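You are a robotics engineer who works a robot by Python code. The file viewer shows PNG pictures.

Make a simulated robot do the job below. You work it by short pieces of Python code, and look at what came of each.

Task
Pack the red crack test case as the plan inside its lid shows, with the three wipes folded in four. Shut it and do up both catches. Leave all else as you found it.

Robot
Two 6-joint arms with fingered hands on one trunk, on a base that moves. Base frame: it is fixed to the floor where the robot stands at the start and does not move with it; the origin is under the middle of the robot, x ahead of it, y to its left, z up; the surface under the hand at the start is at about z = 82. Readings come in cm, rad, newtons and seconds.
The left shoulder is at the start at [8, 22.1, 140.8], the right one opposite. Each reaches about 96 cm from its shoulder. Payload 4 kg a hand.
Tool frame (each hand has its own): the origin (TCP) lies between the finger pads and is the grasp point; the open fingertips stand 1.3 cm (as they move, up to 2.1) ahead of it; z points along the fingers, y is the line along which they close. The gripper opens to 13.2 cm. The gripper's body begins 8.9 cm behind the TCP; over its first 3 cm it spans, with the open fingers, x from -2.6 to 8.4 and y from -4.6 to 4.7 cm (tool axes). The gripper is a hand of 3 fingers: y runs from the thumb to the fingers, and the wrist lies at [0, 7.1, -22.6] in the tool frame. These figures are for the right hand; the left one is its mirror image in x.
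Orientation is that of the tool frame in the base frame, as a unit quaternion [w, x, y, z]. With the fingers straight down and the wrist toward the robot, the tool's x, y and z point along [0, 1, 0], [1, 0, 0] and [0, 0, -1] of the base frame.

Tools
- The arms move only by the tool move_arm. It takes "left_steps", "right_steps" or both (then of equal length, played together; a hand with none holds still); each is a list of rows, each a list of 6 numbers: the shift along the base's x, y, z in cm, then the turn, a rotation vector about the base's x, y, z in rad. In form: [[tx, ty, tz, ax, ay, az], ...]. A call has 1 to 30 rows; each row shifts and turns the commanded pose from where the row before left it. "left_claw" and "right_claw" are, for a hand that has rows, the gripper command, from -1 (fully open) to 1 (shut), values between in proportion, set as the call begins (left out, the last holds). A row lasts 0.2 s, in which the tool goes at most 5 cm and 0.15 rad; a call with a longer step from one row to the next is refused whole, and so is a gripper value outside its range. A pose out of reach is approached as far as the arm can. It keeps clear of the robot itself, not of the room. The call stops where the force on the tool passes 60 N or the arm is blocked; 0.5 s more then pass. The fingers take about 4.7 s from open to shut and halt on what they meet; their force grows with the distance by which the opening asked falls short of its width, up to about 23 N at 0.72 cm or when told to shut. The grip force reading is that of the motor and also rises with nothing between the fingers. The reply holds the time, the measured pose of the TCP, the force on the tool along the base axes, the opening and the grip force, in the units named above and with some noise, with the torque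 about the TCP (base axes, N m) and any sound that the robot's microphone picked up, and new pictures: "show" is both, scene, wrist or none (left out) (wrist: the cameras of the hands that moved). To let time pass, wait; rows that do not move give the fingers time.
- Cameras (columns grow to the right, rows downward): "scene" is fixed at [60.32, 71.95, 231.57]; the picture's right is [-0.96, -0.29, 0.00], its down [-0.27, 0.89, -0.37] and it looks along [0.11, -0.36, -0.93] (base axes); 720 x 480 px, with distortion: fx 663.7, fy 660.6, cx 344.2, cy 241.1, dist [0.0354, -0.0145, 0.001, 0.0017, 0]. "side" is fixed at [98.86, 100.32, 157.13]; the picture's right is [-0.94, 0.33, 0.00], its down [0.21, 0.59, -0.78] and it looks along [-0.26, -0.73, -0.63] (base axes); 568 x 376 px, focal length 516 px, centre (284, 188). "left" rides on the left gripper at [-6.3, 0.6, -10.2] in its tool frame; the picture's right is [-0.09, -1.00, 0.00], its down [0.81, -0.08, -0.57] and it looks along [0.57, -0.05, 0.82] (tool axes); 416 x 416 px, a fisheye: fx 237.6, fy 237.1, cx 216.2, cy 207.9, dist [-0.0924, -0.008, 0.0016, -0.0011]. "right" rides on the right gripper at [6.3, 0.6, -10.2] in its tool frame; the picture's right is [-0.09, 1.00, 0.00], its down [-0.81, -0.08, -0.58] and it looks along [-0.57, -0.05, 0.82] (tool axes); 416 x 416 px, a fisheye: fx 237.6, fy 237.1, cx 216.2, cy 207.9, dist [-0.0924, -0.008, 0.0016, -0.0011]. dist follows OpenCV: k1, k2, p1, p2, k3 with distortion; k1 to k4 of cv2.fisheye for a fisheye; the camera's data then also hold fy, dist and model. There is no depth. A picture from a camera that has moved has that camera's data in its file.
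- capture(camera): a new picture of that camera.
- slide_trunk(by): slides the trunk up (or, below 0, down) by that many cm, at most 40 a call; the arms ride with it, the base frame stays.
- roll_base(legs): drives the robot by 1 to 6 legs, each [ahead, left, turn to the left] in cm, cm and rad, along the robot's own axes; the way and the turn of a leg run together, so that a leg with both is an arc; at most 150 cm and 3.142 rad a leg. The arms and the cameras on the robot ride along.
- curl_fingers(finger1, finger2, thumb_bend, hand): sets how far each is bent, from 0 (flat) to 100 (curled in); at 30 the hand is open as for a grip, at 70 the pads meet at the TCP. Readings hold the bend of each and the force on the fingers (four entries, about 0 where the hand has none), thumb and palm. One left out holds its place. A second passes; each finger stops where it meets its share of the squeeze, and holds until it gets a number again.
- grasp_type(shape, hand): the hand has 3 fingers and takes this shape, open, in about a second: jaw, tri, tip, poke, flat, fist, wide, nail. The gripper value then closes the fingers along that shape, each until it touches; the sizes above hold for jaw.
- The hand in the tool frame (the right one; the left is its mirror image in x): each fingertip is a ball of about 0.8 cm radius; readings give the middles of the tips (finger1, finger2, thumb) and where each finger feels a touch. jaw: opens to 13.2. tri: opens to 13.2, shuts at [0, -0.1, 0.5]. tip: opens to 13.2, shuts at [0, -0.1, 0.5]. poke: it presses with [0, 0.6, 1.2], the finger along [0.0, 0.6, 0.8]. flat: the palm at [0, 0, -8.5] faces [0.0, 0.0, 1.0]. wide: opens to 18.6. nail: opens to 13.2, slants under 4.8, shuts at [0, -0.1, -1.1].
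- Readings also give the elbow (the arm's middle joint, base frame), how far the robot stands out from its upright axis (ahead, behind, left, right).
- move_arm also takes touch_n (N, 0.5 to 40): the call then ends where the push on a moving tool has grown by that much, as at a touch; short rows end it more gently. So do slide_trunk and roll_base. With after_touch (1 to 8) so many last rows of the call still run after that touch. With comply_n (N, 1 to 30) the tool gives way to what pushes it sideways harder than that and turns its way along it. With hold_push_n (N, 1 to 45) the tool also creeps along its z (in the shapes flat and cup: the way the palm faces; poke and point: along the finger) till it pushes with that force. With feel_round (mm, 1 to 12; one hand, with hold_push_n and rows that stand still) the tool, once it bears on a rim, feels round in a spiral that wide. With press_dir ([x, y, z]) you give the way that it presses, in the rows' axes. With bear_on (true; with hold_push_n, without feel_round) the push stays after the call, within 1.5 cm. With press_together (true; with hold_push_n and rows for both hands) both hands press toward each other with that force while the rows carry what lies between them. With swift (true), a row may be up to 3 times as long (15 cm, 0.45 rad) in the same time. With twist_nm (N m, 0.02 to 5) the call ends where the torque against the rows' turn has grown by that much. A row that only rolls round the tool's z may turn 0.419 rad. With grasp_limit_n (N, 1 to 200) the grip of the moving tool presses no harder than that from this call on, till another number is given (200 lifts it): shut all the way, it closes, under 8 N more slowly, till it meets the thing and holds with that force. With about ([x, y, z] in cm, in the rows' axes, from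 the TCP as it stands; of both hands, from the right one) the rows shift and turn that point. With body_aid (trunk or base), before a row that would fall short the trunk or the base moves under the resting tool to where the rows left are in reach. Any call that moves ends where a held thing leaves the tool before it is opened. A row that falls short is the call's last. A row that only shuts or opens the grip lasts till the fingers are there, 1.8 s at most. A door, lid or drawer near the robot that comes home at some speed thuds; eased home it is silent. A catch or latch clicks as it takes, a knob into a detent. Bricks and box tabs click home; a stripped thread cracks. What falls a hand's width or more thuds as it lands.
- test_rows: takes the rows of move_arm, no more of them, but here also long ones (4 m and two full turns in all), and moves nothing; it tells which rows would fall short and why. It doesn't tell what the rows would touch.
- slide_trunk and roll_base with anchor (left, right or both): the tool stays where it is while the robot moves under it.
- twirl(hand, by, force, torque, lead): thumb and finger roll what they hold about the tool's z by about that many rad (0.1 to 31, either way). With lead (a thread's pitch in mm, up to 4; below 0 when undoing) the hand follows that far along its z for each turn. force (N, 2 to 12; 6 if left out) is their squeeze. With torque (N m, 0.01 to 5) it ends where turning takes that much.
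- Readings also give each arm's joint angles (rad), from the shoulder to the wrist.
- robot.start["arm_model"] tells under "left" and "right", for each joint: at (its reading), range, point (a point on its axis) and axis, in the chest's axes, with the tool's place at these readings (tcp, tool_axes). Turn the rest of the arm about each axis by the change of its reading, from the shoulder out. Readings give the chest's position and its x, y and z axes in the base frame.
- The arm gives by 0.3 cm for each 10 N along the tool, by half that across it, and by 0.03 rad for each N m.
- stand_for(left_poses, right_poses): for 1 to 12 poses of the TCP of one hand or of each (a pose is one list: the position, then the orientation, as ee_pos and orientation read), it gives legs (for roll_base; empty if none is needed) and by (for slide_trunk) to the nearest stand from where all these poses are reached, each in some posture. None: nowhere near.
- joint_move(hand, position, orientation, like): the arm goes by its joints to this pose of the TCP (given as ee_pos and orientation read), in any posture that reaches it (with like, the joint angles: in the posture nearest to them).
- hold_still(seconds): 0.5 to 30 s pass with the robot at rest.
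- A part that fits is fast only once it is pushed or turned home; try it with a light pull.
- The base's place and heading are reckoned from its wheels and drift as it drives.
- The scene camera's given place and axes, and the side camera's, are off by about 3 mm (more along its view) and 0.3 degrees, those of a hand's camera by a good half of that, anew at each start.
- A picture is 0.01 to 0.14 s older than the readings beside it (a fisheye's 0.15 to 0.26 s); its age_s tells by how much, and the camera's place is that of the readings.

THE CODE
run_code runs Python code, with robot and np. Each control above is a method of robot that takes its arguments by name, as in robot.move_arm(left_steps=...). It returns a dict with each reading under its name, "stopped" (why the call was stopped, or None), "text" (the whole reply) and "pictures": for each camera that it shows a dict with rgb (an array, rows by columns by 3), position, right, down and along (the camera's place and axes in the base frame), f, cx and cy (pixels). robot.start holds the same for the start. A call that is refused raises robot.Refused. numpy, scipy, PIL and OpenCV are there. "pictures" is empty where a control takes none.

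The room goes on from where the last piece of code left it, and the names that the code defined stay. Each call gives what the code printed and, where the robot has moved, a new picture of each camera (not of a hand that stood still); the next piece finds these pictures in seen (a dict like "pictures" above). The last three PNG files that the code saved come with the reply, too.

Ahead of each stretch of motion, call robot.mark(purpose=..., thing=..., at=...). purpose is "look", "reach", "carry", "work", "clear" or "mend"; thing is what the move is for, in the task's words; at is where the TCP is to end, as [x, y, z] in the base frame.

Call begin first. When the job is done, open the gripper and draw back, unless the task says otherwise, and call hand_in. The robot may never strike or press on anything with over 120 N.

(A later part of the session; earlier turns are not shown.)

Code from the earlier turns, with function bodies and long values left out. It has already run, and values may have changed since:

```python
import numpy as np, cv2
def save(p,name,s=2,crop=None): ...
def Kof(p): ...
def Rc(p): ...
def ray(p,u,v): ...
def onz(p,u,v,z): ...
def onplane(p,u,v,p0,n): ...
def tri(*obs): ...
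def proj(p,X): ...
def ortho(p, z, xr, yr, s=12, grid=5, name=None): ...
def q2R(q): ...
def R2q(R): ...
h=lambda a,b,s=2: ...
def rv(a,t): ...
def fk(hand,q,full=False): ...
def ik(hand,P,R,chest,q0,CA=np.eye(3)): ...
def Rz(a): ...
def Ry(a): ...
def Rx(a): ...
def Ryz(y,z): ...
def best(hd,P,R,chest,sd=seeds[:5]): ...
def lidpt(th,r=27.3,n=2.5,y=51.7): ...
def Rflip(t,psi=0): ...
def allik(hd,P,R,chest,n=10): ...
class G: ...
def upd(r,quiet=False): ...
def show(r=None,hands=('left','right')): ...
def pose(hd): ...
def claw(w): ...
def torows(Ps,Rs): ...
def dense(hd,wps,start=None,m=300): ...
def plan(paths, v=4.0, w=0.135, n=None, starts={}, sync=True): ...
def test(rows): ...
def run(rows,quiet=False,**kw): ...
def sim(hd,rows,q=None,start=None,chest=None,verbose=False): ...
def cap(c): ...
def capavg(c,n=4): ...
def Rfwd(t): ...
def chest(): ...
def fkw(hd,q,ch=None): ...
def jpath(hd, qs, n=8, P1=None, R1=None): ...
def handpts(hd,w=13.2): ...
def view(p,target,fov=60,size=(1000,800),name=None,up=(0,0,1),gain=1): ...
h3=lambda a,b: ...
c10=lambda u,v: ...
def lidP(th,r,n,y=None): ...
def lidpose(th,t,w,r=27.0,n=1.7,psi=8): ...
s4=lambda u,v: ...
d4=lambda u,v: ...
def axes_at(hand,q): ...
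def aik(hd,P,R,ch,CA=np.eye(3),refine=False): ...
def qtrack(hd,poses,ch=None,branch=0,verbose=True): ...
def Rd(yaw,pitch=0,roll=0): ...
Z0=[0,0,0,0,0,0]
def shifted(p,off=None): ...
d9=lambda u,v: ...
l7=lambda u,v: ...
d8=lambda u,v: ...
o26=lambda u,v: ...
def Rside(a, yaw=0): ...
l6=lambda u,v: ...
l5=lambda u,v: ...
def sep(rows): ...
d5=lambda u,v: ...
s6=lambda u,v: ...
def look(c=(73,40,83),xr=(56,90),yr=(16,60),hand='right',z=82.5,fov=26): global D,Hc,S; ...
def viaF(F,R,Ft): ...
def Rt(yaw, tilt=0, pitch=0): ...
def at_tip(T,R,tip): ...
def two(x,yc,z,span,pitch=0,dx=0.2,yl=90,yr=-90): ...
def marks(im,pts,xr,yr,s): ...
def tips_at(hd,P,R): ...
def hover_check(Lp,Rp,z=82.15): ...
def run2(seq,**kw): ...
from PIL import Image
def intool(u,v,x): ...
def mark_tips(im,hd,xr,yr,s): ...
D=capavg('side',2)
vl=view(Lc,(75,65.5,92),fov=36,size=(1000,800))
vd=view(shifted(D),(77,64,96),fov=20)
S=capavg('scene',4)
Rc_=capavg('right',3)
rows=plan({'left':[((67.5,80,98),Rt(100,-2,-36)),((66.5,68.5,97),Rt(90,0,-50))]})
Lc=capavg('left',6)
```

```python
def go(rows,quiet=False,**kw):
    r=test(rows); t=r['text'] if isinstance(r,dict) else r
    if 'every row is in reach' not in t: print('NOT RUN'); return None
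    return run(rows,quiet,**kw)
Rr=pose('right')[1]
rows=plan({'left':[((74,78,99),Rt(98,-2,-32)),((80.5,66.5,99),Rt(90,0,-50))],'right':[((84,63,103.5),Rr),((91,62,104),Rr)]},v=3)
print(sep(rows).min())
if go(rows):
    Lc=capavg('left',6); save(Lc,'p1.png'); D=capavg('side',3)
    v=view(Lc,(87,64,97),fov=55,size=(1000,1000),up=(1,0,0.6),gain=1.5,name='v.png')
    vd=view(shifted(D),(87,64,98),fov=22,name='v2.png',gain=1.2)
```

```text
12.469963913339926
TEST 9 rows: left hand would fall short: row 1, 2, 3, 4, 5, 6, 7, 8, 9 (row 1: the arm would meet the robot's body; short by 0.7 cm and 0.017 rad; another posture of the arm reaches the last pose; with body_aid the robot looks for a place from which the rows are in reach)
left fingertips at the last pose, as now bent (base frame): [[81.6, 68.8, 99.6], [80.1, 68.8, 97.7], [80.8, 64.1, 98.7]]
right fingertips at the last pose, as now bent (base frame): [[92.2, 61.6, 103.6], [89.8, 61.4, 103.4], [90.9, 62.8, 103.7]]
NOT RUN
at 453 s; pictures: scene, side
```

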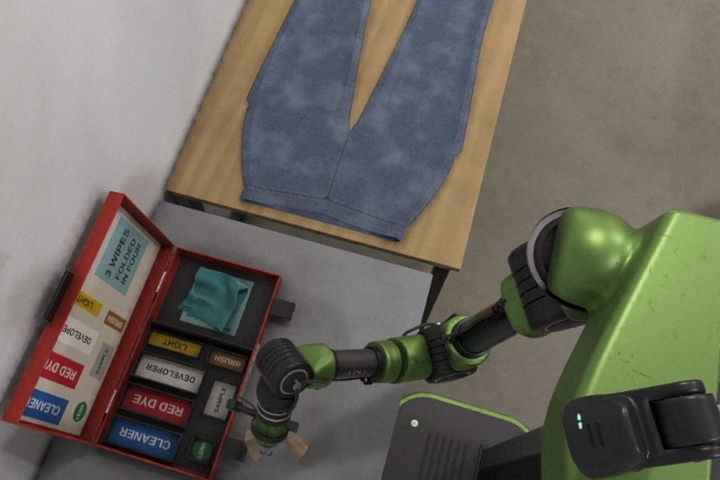

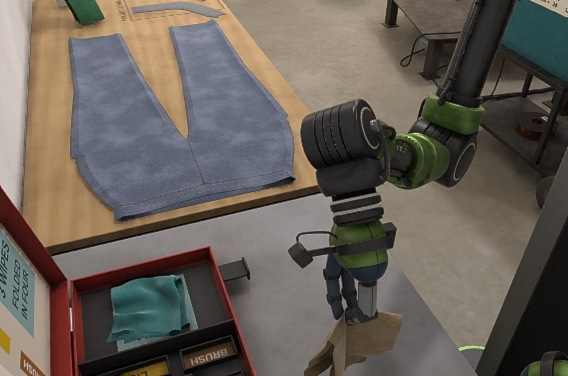

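```python
W=[((76,82,98.5),Rt(102,-2,-27)),((81,73,99),Rt(95,0,-40)),((82.5,66.5,99),Rt(90,0,-48))]
qtrack('left',W)
rows=plan({'left':W,'right':[((83,63.3,103.3),Rr),((89,62.5,104),Rr),((93,62,104),Rr)]},v=3)
print(sep(rows).min())
if go(rows):
    Lc=capavg('left',6); save(Lc,'p1.png'); D=capavg('side',3)
    v=view(Lc,(89,64,97),fov=55,size=(1000,1000),up=(1,0,0.6),gain=1.5,name='v.png')
    vd=view(shifted(D),(89,64,98),fov=22,name='v2.png',gain=1.2)
```

```text
[76.  82.  98.5] [ 0.31 -0.26  0.    2.32  0.8  -1.64  1.55] marg 0.25 (j3)
    [81 73 99] [-0.01 -0.27  0.    2.26  0.72 -1.29  1.46] marg 0.31 (j3)
    [82.5 66.5 99. ] [-0.25 -0.27  0.    2.2   0.58 -1.06  1.45] marg 0.36 (j3)
12.469963913339926
TEST 10 rows: every row is in reach
left fingertips at the last pose, as now bent (base frame): [[83.6, 68.8, 99.5], [82.0, 68.8, 97.7], [82.8, 64.1, 98.7]]
right fingertips at the last pose, as now bent (base frame): [[94.2, 61.6, 103.5], [91.8, 61.4, 103.4], [92.9, 62.8, 103.6]]
t 455.5 stopped None base [32.41, 57.88, -0.003] chest [32.19, 58.33, 142.71]
  left [82.47, 66.51, 99.0] y [0. 1. 0.] z [ 0.75  0.   -0.67] F [0.5, 0.7, -2.0] w 2.93 gf 0.1 ff [0.0, 0.0, 0.0, 0.1, 0.1, 0.1] q [-0.26 -0.29  0.    2.22  0.58 -1.05  1.45]
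  right [92.92, 62.01, 103.96] y [ 0.03 -1.   -0.05] z [ 0.05  0.05 -1.  ] F [2.8, 2.4, -1.1] w 0.0 gf 22.9 ff [0.0, 0.0, 0.0, 0.0, 0.0, 0.0] q [-0.33  0.56  0.    1.52 -2.44  1.72 -1.05]
at 456 s; pictures: scene, right, left, side, p1.png, v.png, v2.png
```

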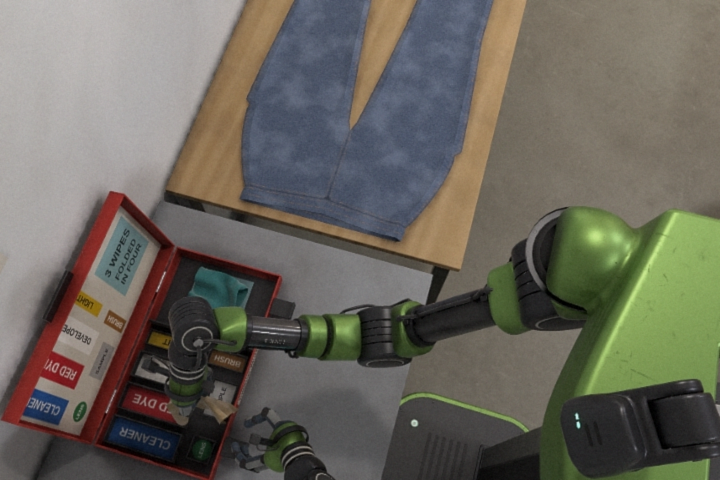

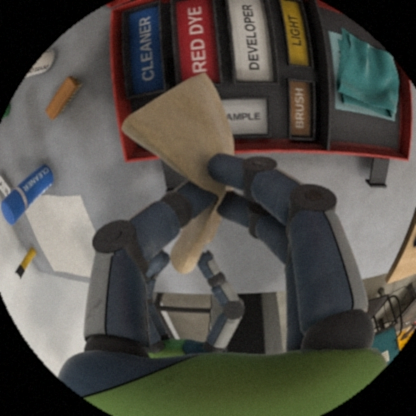

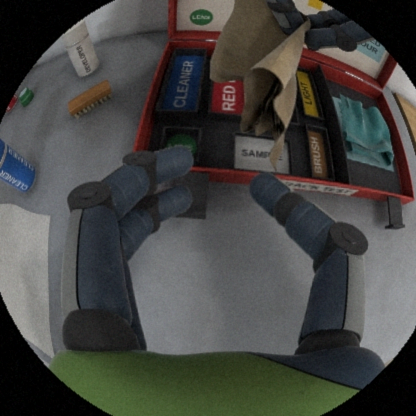

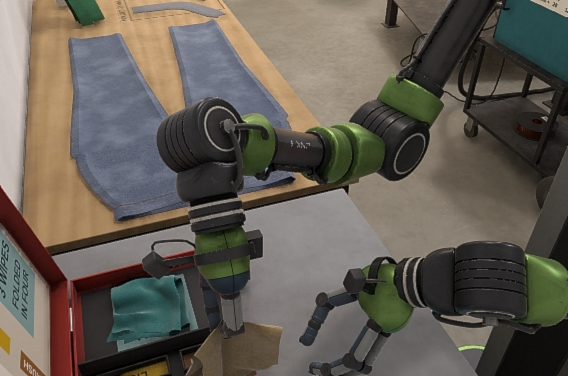

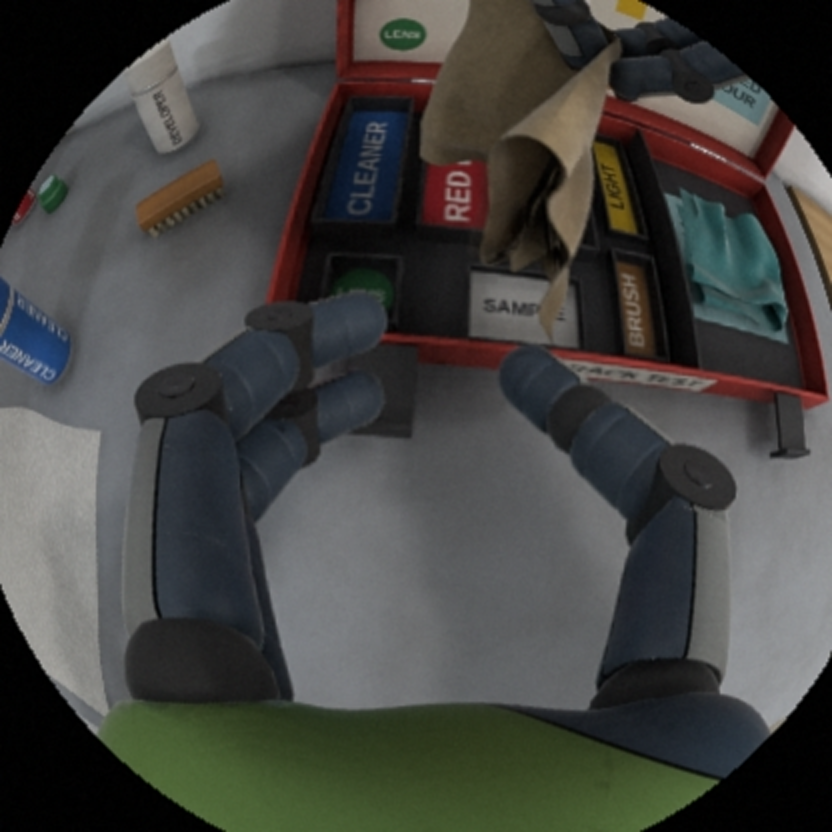

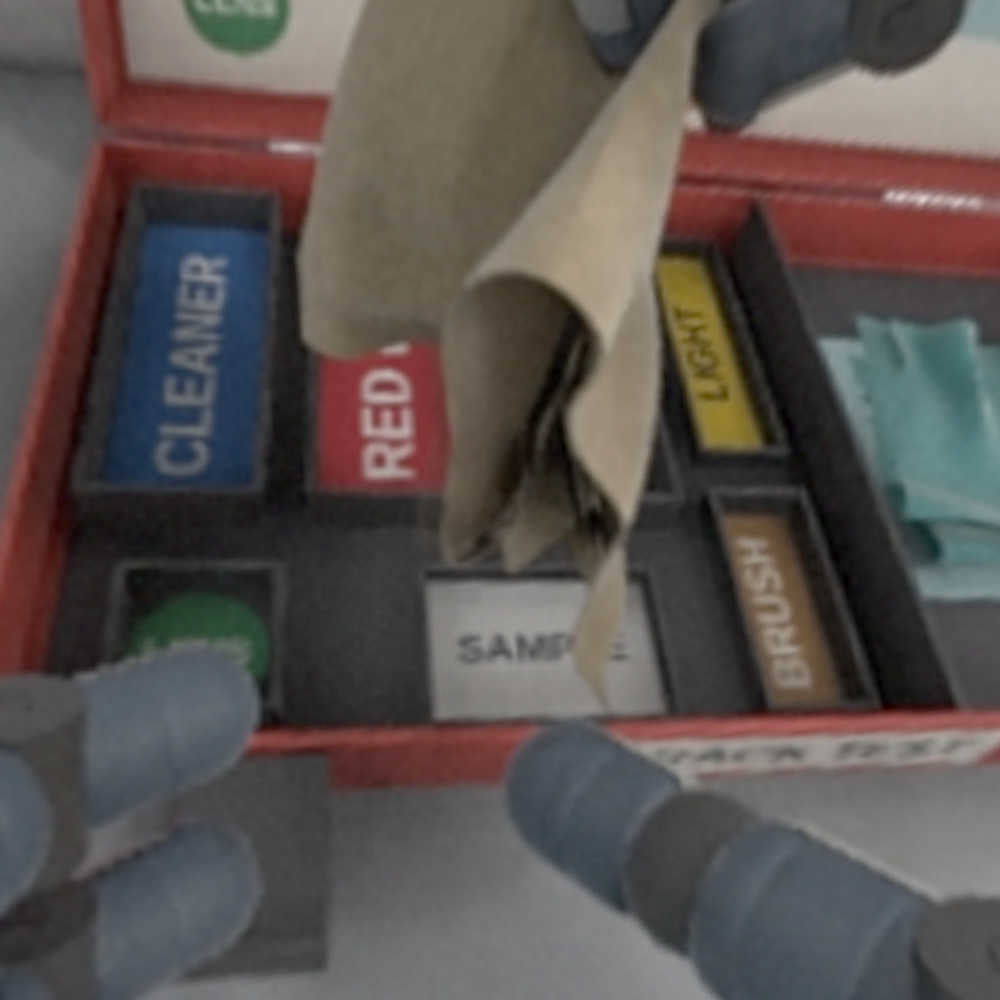

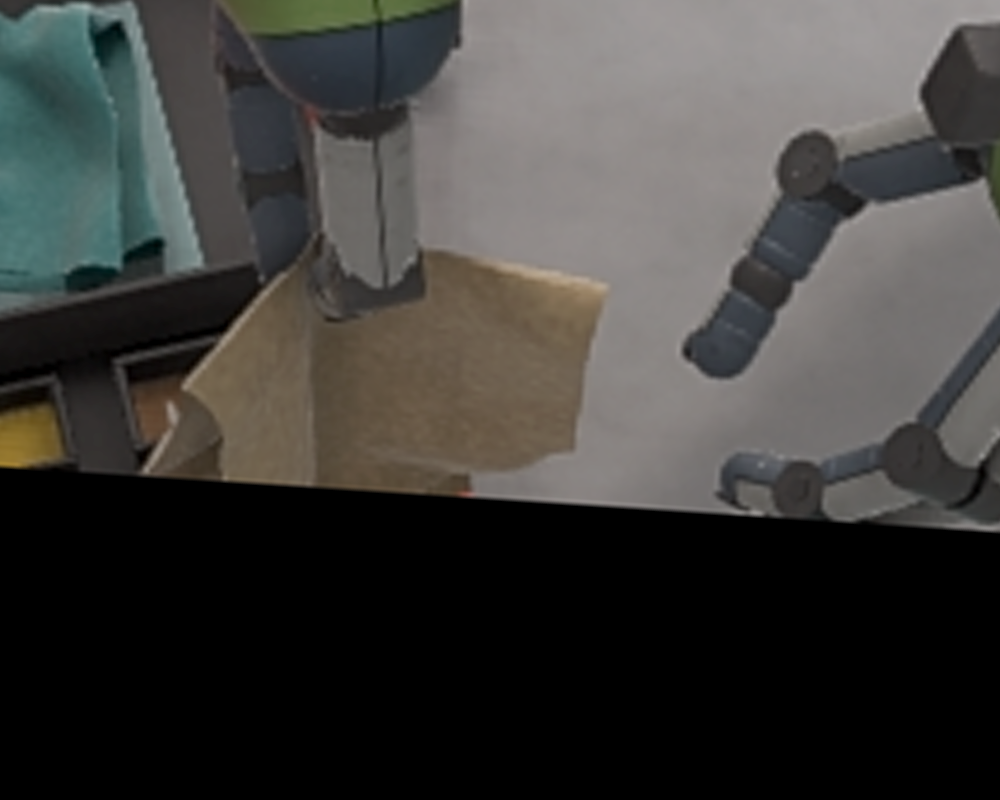

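```python
print('B',tri((v,447,552),(vd,573,450)))
print('A',tri((v,500,276),(vd,603,288)))
print('C2',tri((v,515,572),(vd,470,495)))
im=v['rgb'].copy()
for X,c in (((88.6,64.3,99),(255,0,0)),((88.6,64.8,99),(0,255,0)),((87.3,64.6,99.7),(0,0,255)),((88.6,65.3,99),(255,255,0))):
    uv=proj(v,np.array(X)); cv2.circle(im,tuple(int(a) for a in uv),6,c,2)
Image.fromarray(im).save('v.png')
```

```text
B (array([87.48, 65.34, 97.3 ]), [0.32, 0.32])
A (array([ 86.63,  65.33, 104.11]), [0.04, 0.04])
C2 (array([89.93, 63.21, 92.73]), [0.38, 0.38])
at 456 s; pictures: v.png
```

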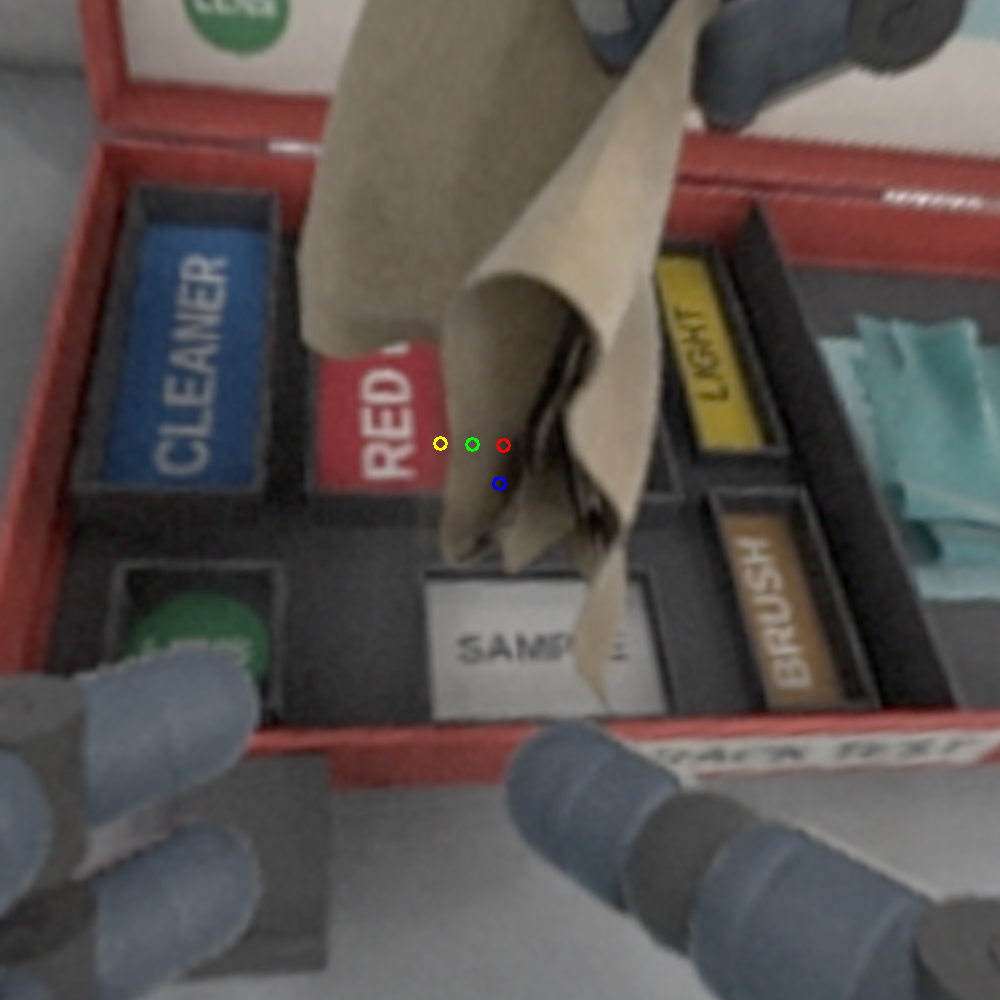

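```python
RL=Rt(90,0,-58)
rows=plan({'left':[((85,66.1,99.8),Rt(90,0,-55)),((88.3,66.0,99.5),RL)]},v=1.2)
print(sep({'right':[Z0]*len(rows['left']),'left':rows['left']}).min())
if go(rows,left_claw=claw(2.0)):
    Lc=capavg('left',4); save(Lc,'p1.png'); D=capavg('side',3)
    v=view(Lc,(89,64.5,98),fov=55,size=(1000,1000),up=(1,0,0.6),gain=1.5,name='v.png')
    vd=view(shifted(D),(89,64,98),fov=22,name='v2.png',gain=1.2)
```

```text
7.560165342107274
TEST 8 rows: every row is in reach
left fingertips at the last pose, as now bent (base frame): [[89.4, 68.3, 100.2], [88.1, 68.3, 98.2], [88.6, 63.6, 99.3]]
t 458.1 stopped None base [32.41, 57.88, -0.003] chest [32.23, 58.32, 142.71]
  left [88.28, 66.05, 99.44] y [ 0.    1.   -0.01] z [ 0.85 -0.01 -0.53] F [-0.2, 0.1, -2.4] w 1.93 gf 0.0 ff [0.0, 0.0, 0.0, 0.1, 0.0, 0.1] q [-0.24 -0.21  0.    2.07  0.65 -0.89  1.27]
  right [92.93, 61.99, 103.95] y [ 0.03 -1.   -0.05] z [ 0.05  0.05 -1.  ] F [3.0, 2.5, -1.0] w 0.0 gf 23.1 ff [0.0, 0.1, 0.0, 0.1, 0.0, 0.0] q [-0.33  0.56  0.    1.52 -2.44  1.72 -1.05]
at 458 s; pictures: scene, left, side, p1.png, v.png, v2.png
```

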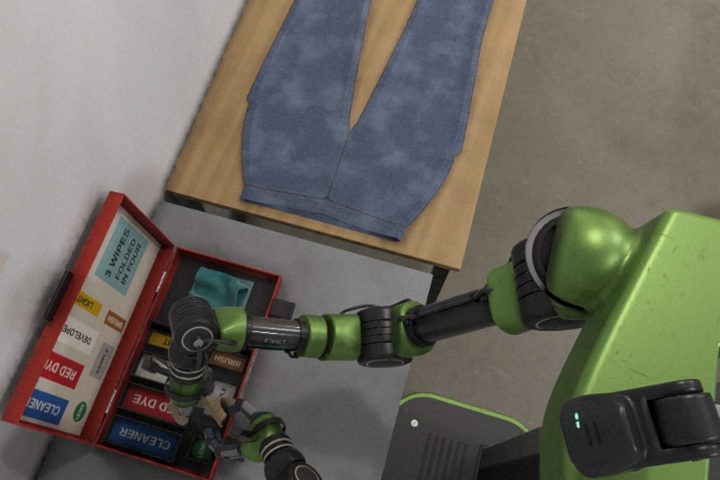

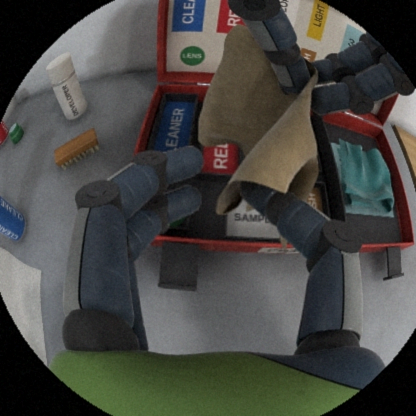

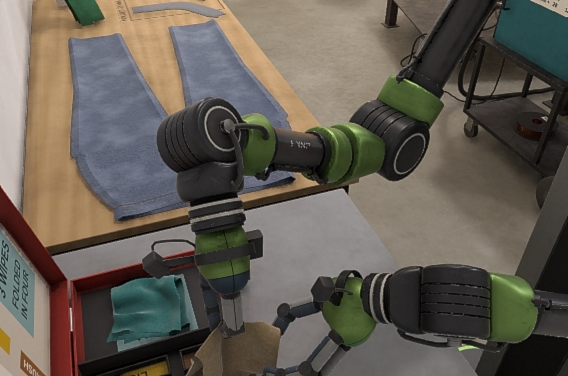

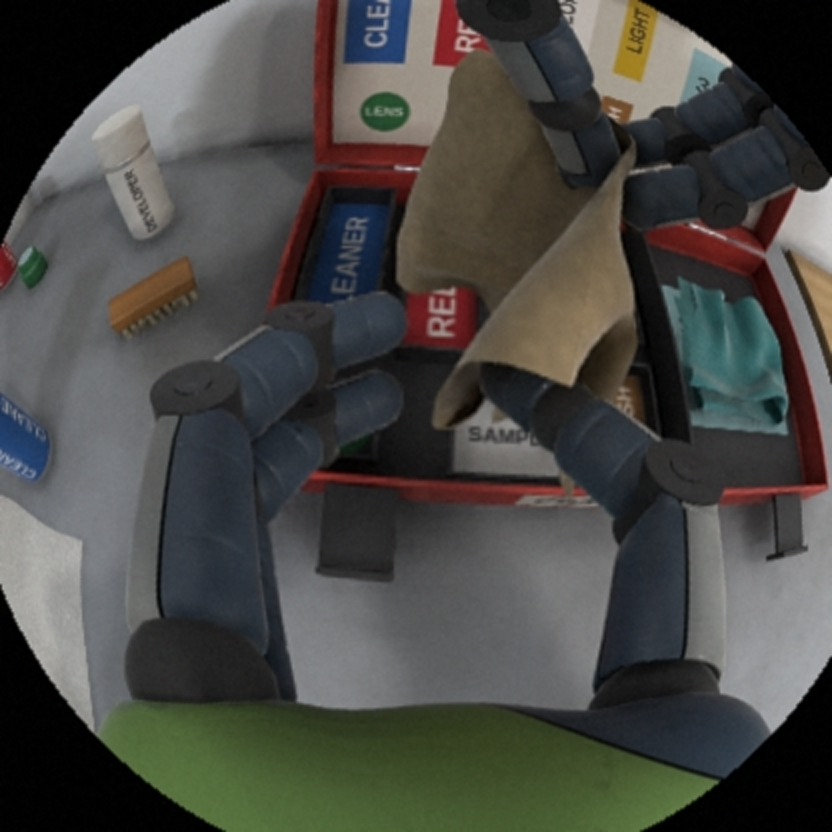

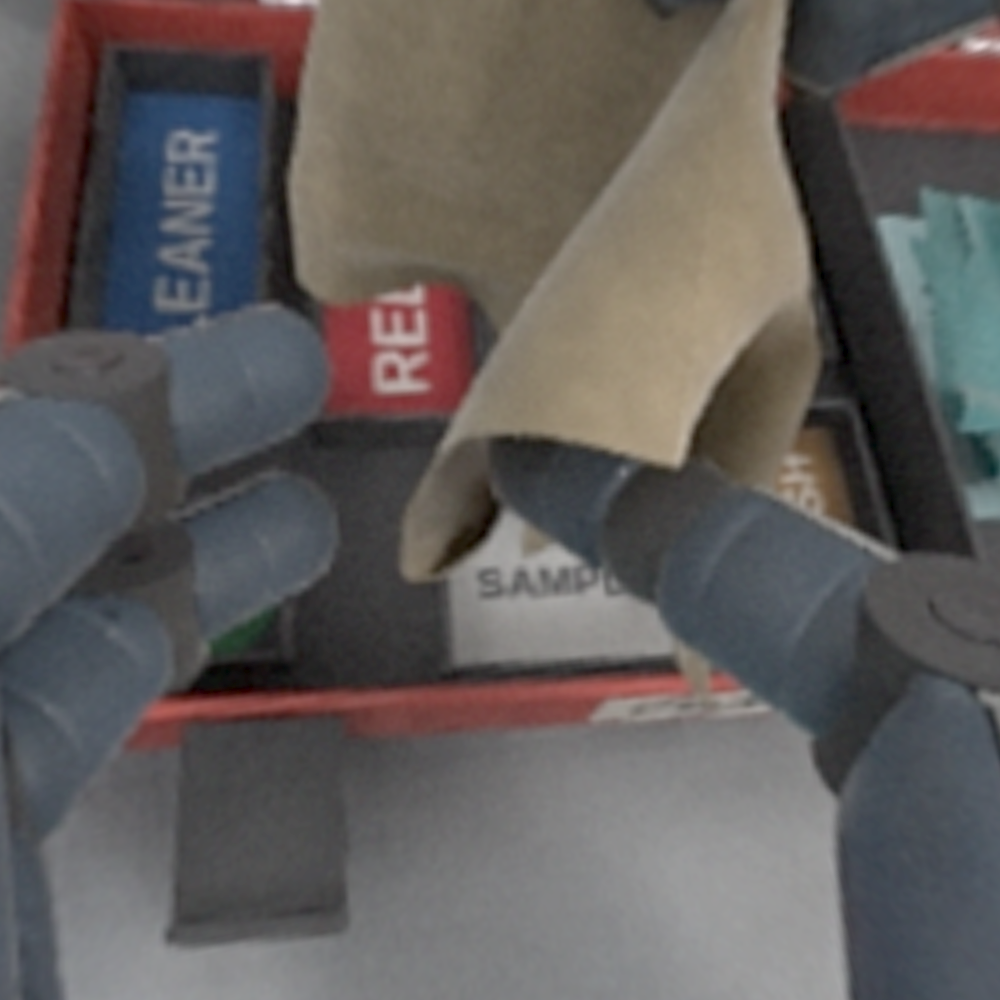

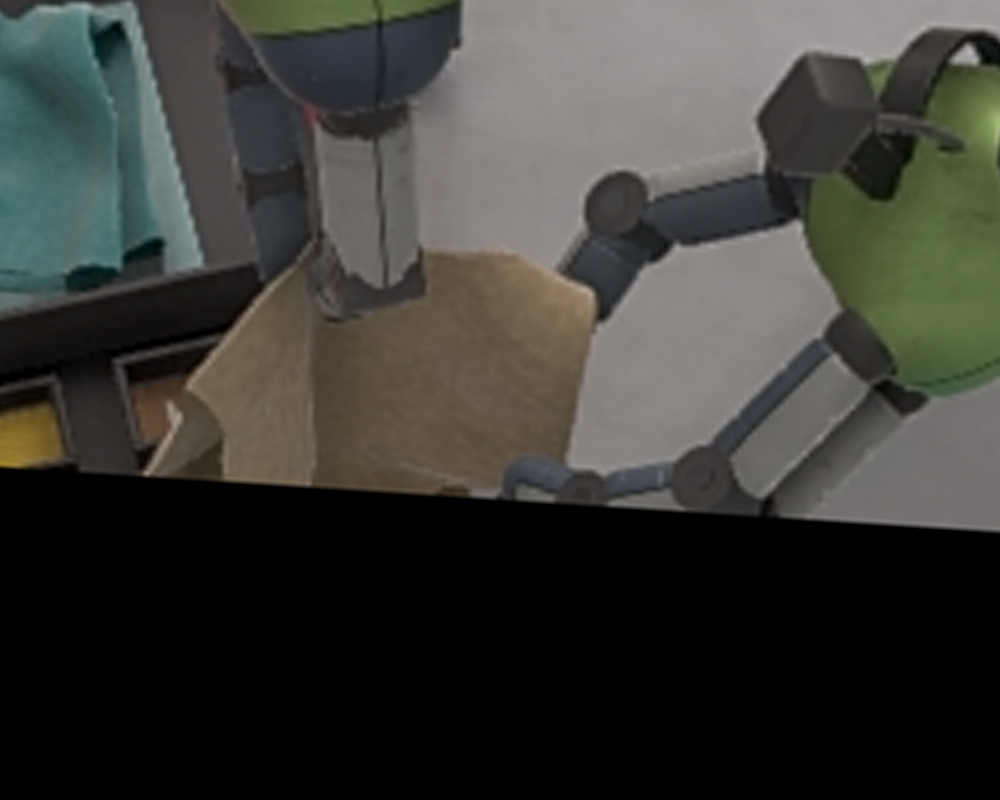

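```python
rows=plan({'left':[((88.9,67.6,98.9),RL),((89.2,68.2,97.2),RL)]},v=0.8)
if go(rows,left_claw=claw(1.3)):
    Lc=capavg('left',4); save(Lc,'p1.png'); D=capavg('side',3)
    v=view(Lc,(89,65.5,96),fov=50,size=(1000,1000),up=(1,0,0.6),gain=1.5,name='v.png')
```

```text
TEST 6 rows: every row is in reach
left fingertips at the last pose, as now bent (base frame): [[90.3, 70.0, 98.0], [89.0, 69.9, 96.0], [89.6, 66.3, 97.0]]
t 459.8 stopped None base [32.41, 57.88, -0.003] chest [32.22, 58.33, 142.71]
  left [89.23, 68.18, 97.24] y [-0.01  1.    0.  ] z [ 0.85  0.01 -0.53] F [0.0, 0.6, -2.1] w 1.27 gf 0.0 ff [0.0, 0.0, 0.0, 0.0, 0.0, 0.0] q [-0.18 -0.2   0.    2.    0.73 -0.87  1.15]
  right [92.92, 62.0, 103.95] y [ 0.03 -1.   -0.05] z [ 0.05  0.05 -1.  ] F [2.9, 2.7, -0.8] w 0.0 gf 22.6 ff [0.1, 0.0, 0.0, 0.1, 0.0, 0.0] q [-0.33  0.56  0.    1.52 -2.44  1.72 -1.05]
at 460 s; pictures: scene, left, side, p1.png, v.png
```

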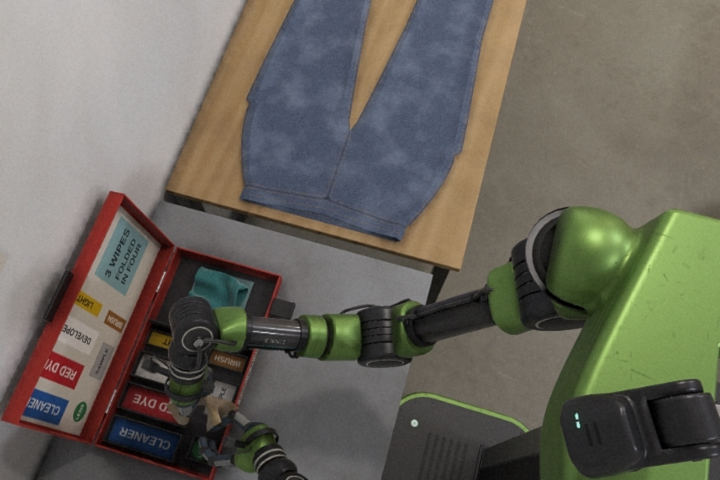

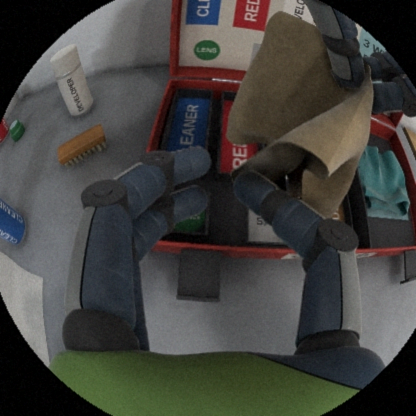

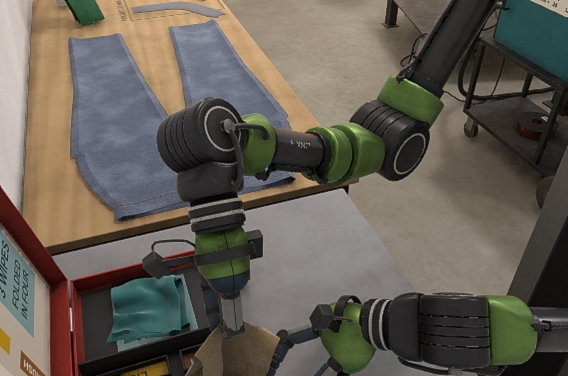

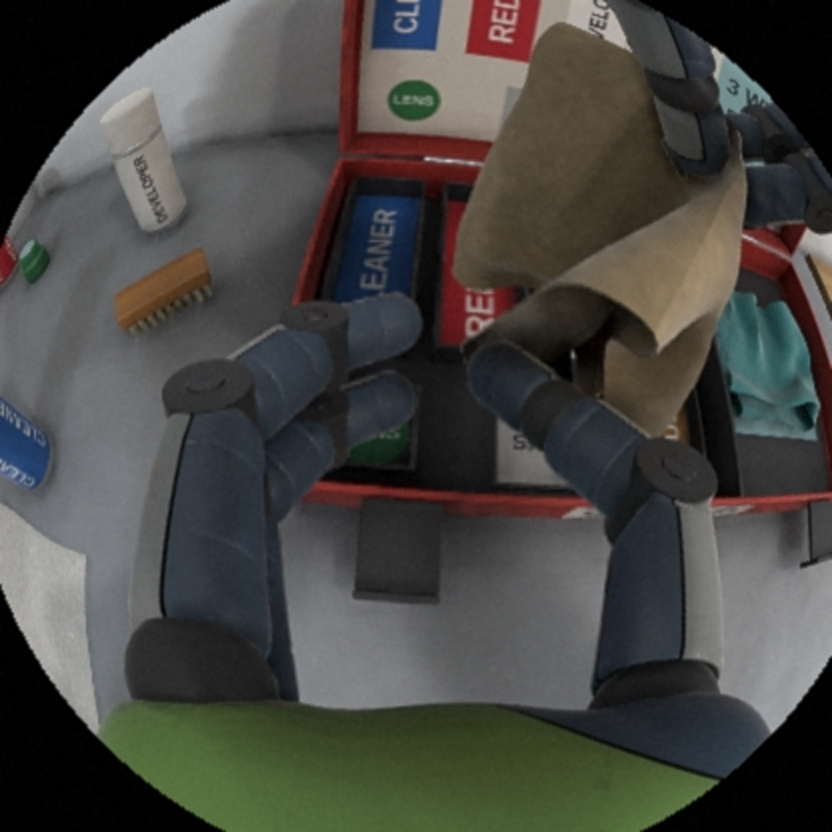

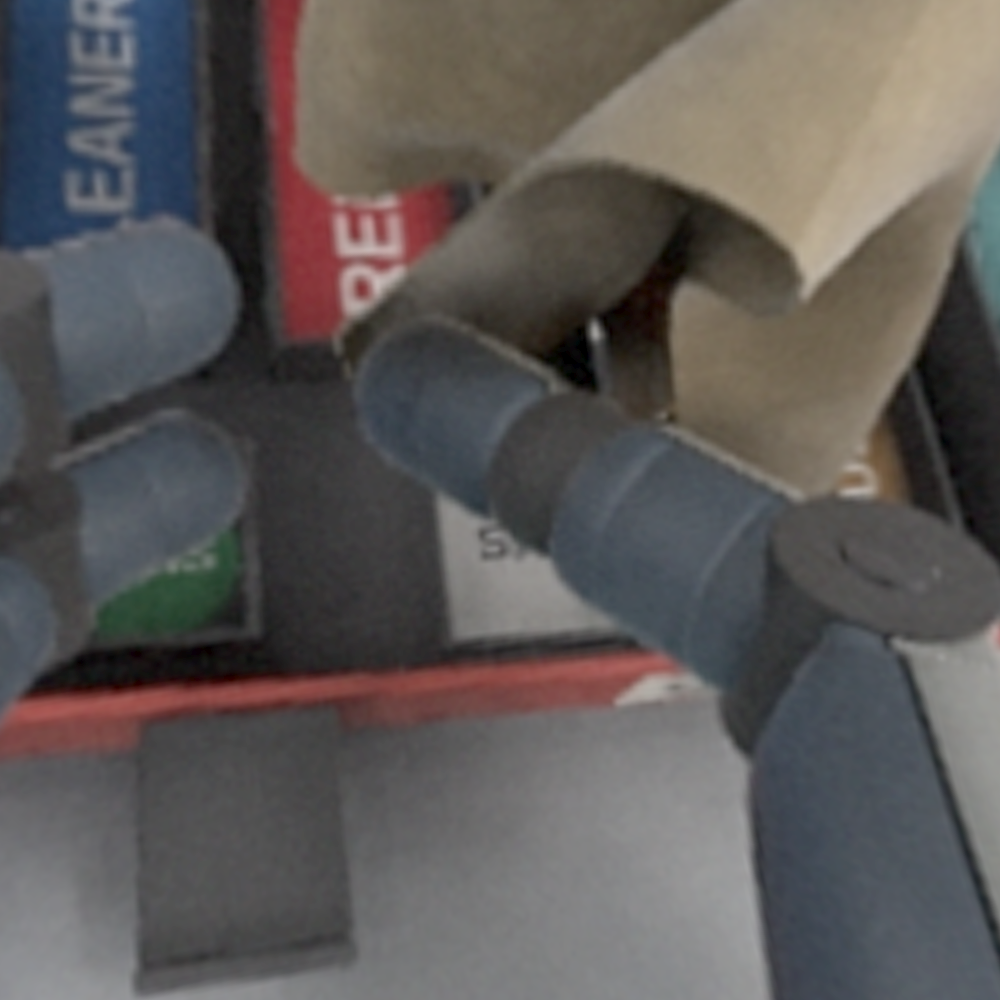

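```python
rows=plan({'left':[((90.8,67.6,96.6),RL),((91.2,67.4,94.5),RL),((90.3,67.6,91.6),RL)]},v=0.9)
if go(rows):
    Lc=capavg('left',4); save(Lc,'p1.png'); D=capavg('side',3)
    v=view(Lc,(90,65,96),fov=50,size=(1000,1000),up=(1,0,0.6),gain=1.5,name='v.png')
    vd=view(shifted(D),(89,64,98),fov=22,name='v2.png',gain=1.2)
```

```text
TEST 10 rows: every row is in reach
left fingertips at the last pose, as now bent (base frame): [[91.4, 69.0, 92.3], [90.1, 69.0, 90.3], [90.6, 66.0, 91.4]]
t 462.3 stopped None base [32.41, 57.88, -0.003] chest [32.21, 58.33, 142.71]
  left [90.3, 67.56, 91.61] y [ 0.  1. -0.] z [ 0.85 -0.   -0.53] F [0.1, 0.4, -2.2] w 1.27 gf 0.1 ff [0.0, 0.1, 0.0, 0.1, 0.0, 0.0] q [-0.18 -0.18  0.    1.81  0.86 -0.76  0.99]
  right [92.92, 62.0, 103.95] y [ 0.03 -1.   -0.05] z [ 0.05  0.05 -1.  ] F [2.9, 2.5, -0.6] w 0.0 gf 23.3 ff [0.1, 0.0, 0.0, 0.0, 0.0, 0.0] q [-0.33  0.56  0.    1.52 -2.44  1.72 -1.05]
at 463 s; pictures: scene, left, side, p1.png, v.png, v2.png
```

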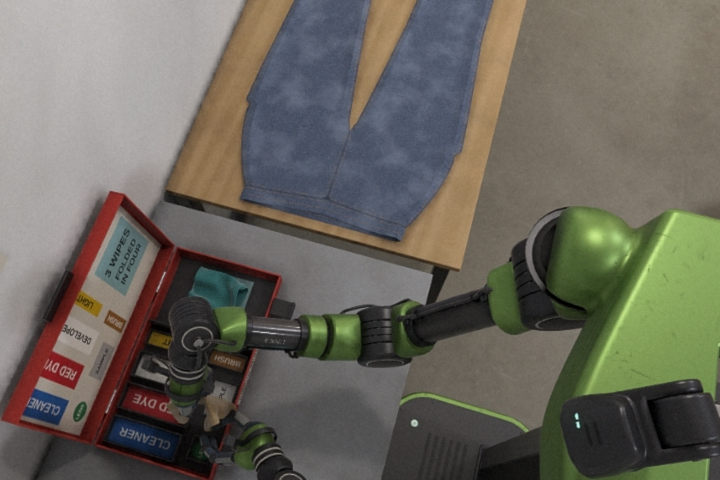

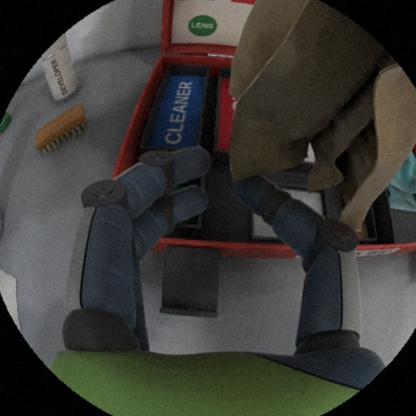

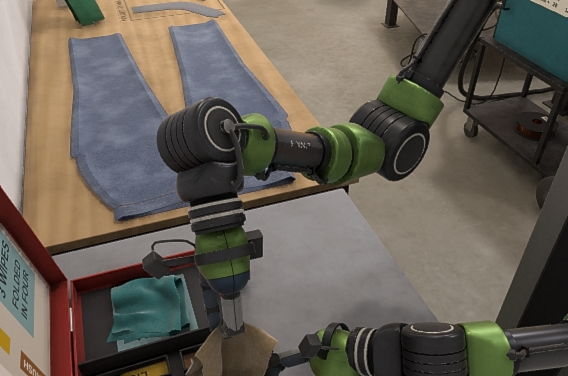

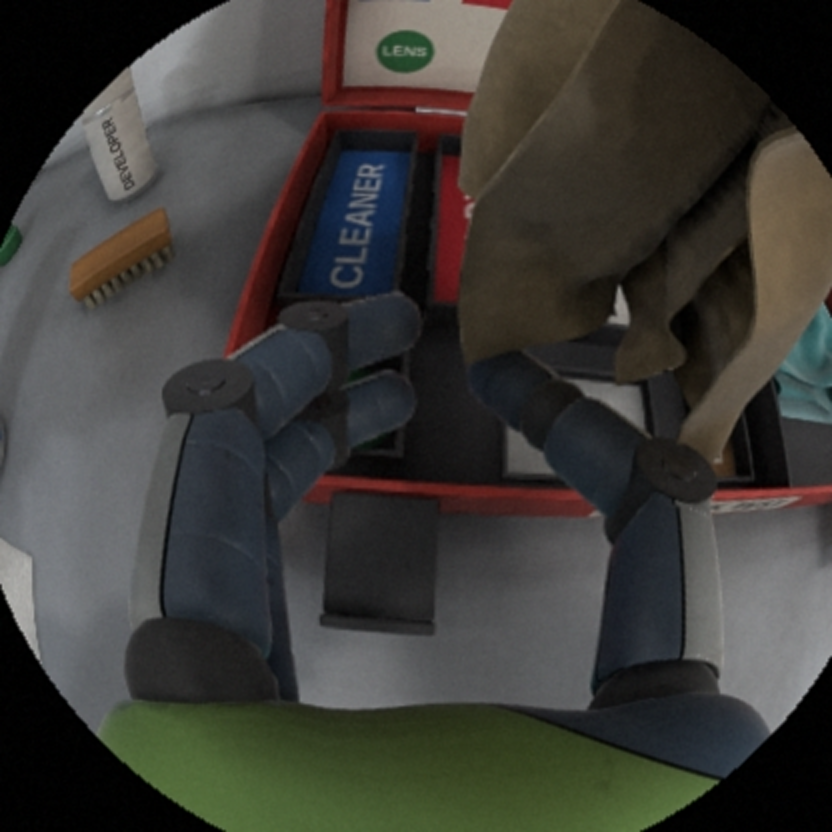

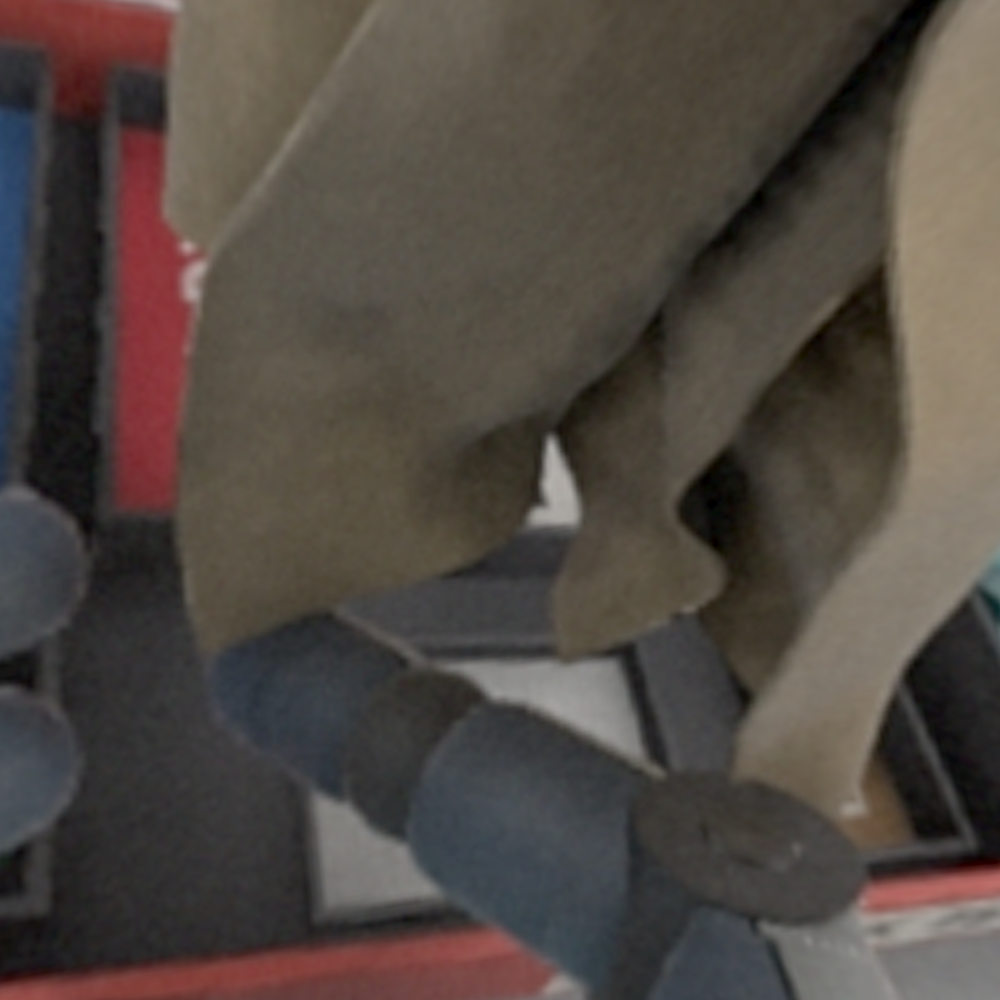

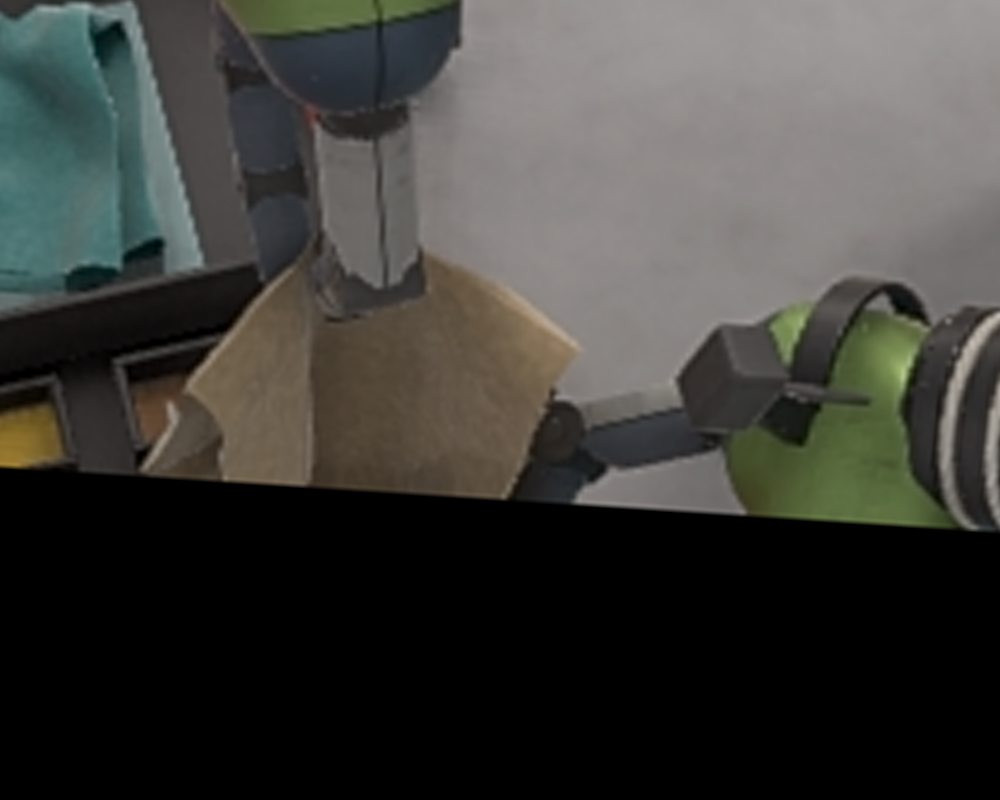

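```python
robot.mark(purpose='clear',thing='tan wipe',at=[80,75,100])
rows=plan({'left':[((87,68,91),Rt(90,0,-55)),((82,70.5,93.5),Rt(91,0,-46)),((80,74,100),Rt(95,0,-38))]},v=2.2)
if go(rows):
    Lc=capavg('left',4); save(Lc,'p1.png'); D=capavg('side',3)
    v=view(Lc,(92,63,97),fov=50,size=(1000,1000),gain=1.5,name='v.png')
    vd=view(shifted(D),(91,63,99),fov=22,name='v2.png',gain=1.2)
```

```text
TEST 10 rows: every row is in reach
left fingertips at the last pose, as now bent (base frame): [[81.2, 75.6, 100.2], [79.3, 75.4, 98.8], [80.4, 72.5, 99.7]]
t 465.0 stopped None base [32.41, 57.88, -0.003] chest [32.21, 58.34, 142.71]
  left [80.03, 74.06, 99.96] y [-0.06  1.   -0.05] z [ 0.62 -0.   -0.79] F [0.2, 0.0, -3.3] w 1.27 gf 0.0 ff [0.0, 0.1, 0.0, 0.0, 0.0, 0.0] q [ 0.03 -0.28  0.    2.31  0.74 -1.38  1.48]
  right [92.94, 62.01, 103.94] y [ 0.03 -1.   -0.05] z [ 0.05  0.05 -1.  ] F [2.5, 2.3, -1.0] w 0.0 gf 22.5 ff [0.0, 0.1, 0.0, 0.1, 0.0, 0.1] q [-0.33  0.56  0.    1.52 -2.44  1.72 -1.05]
at 465 s; pictures: scene, left, side, p1.png, v.png, v2.png
```

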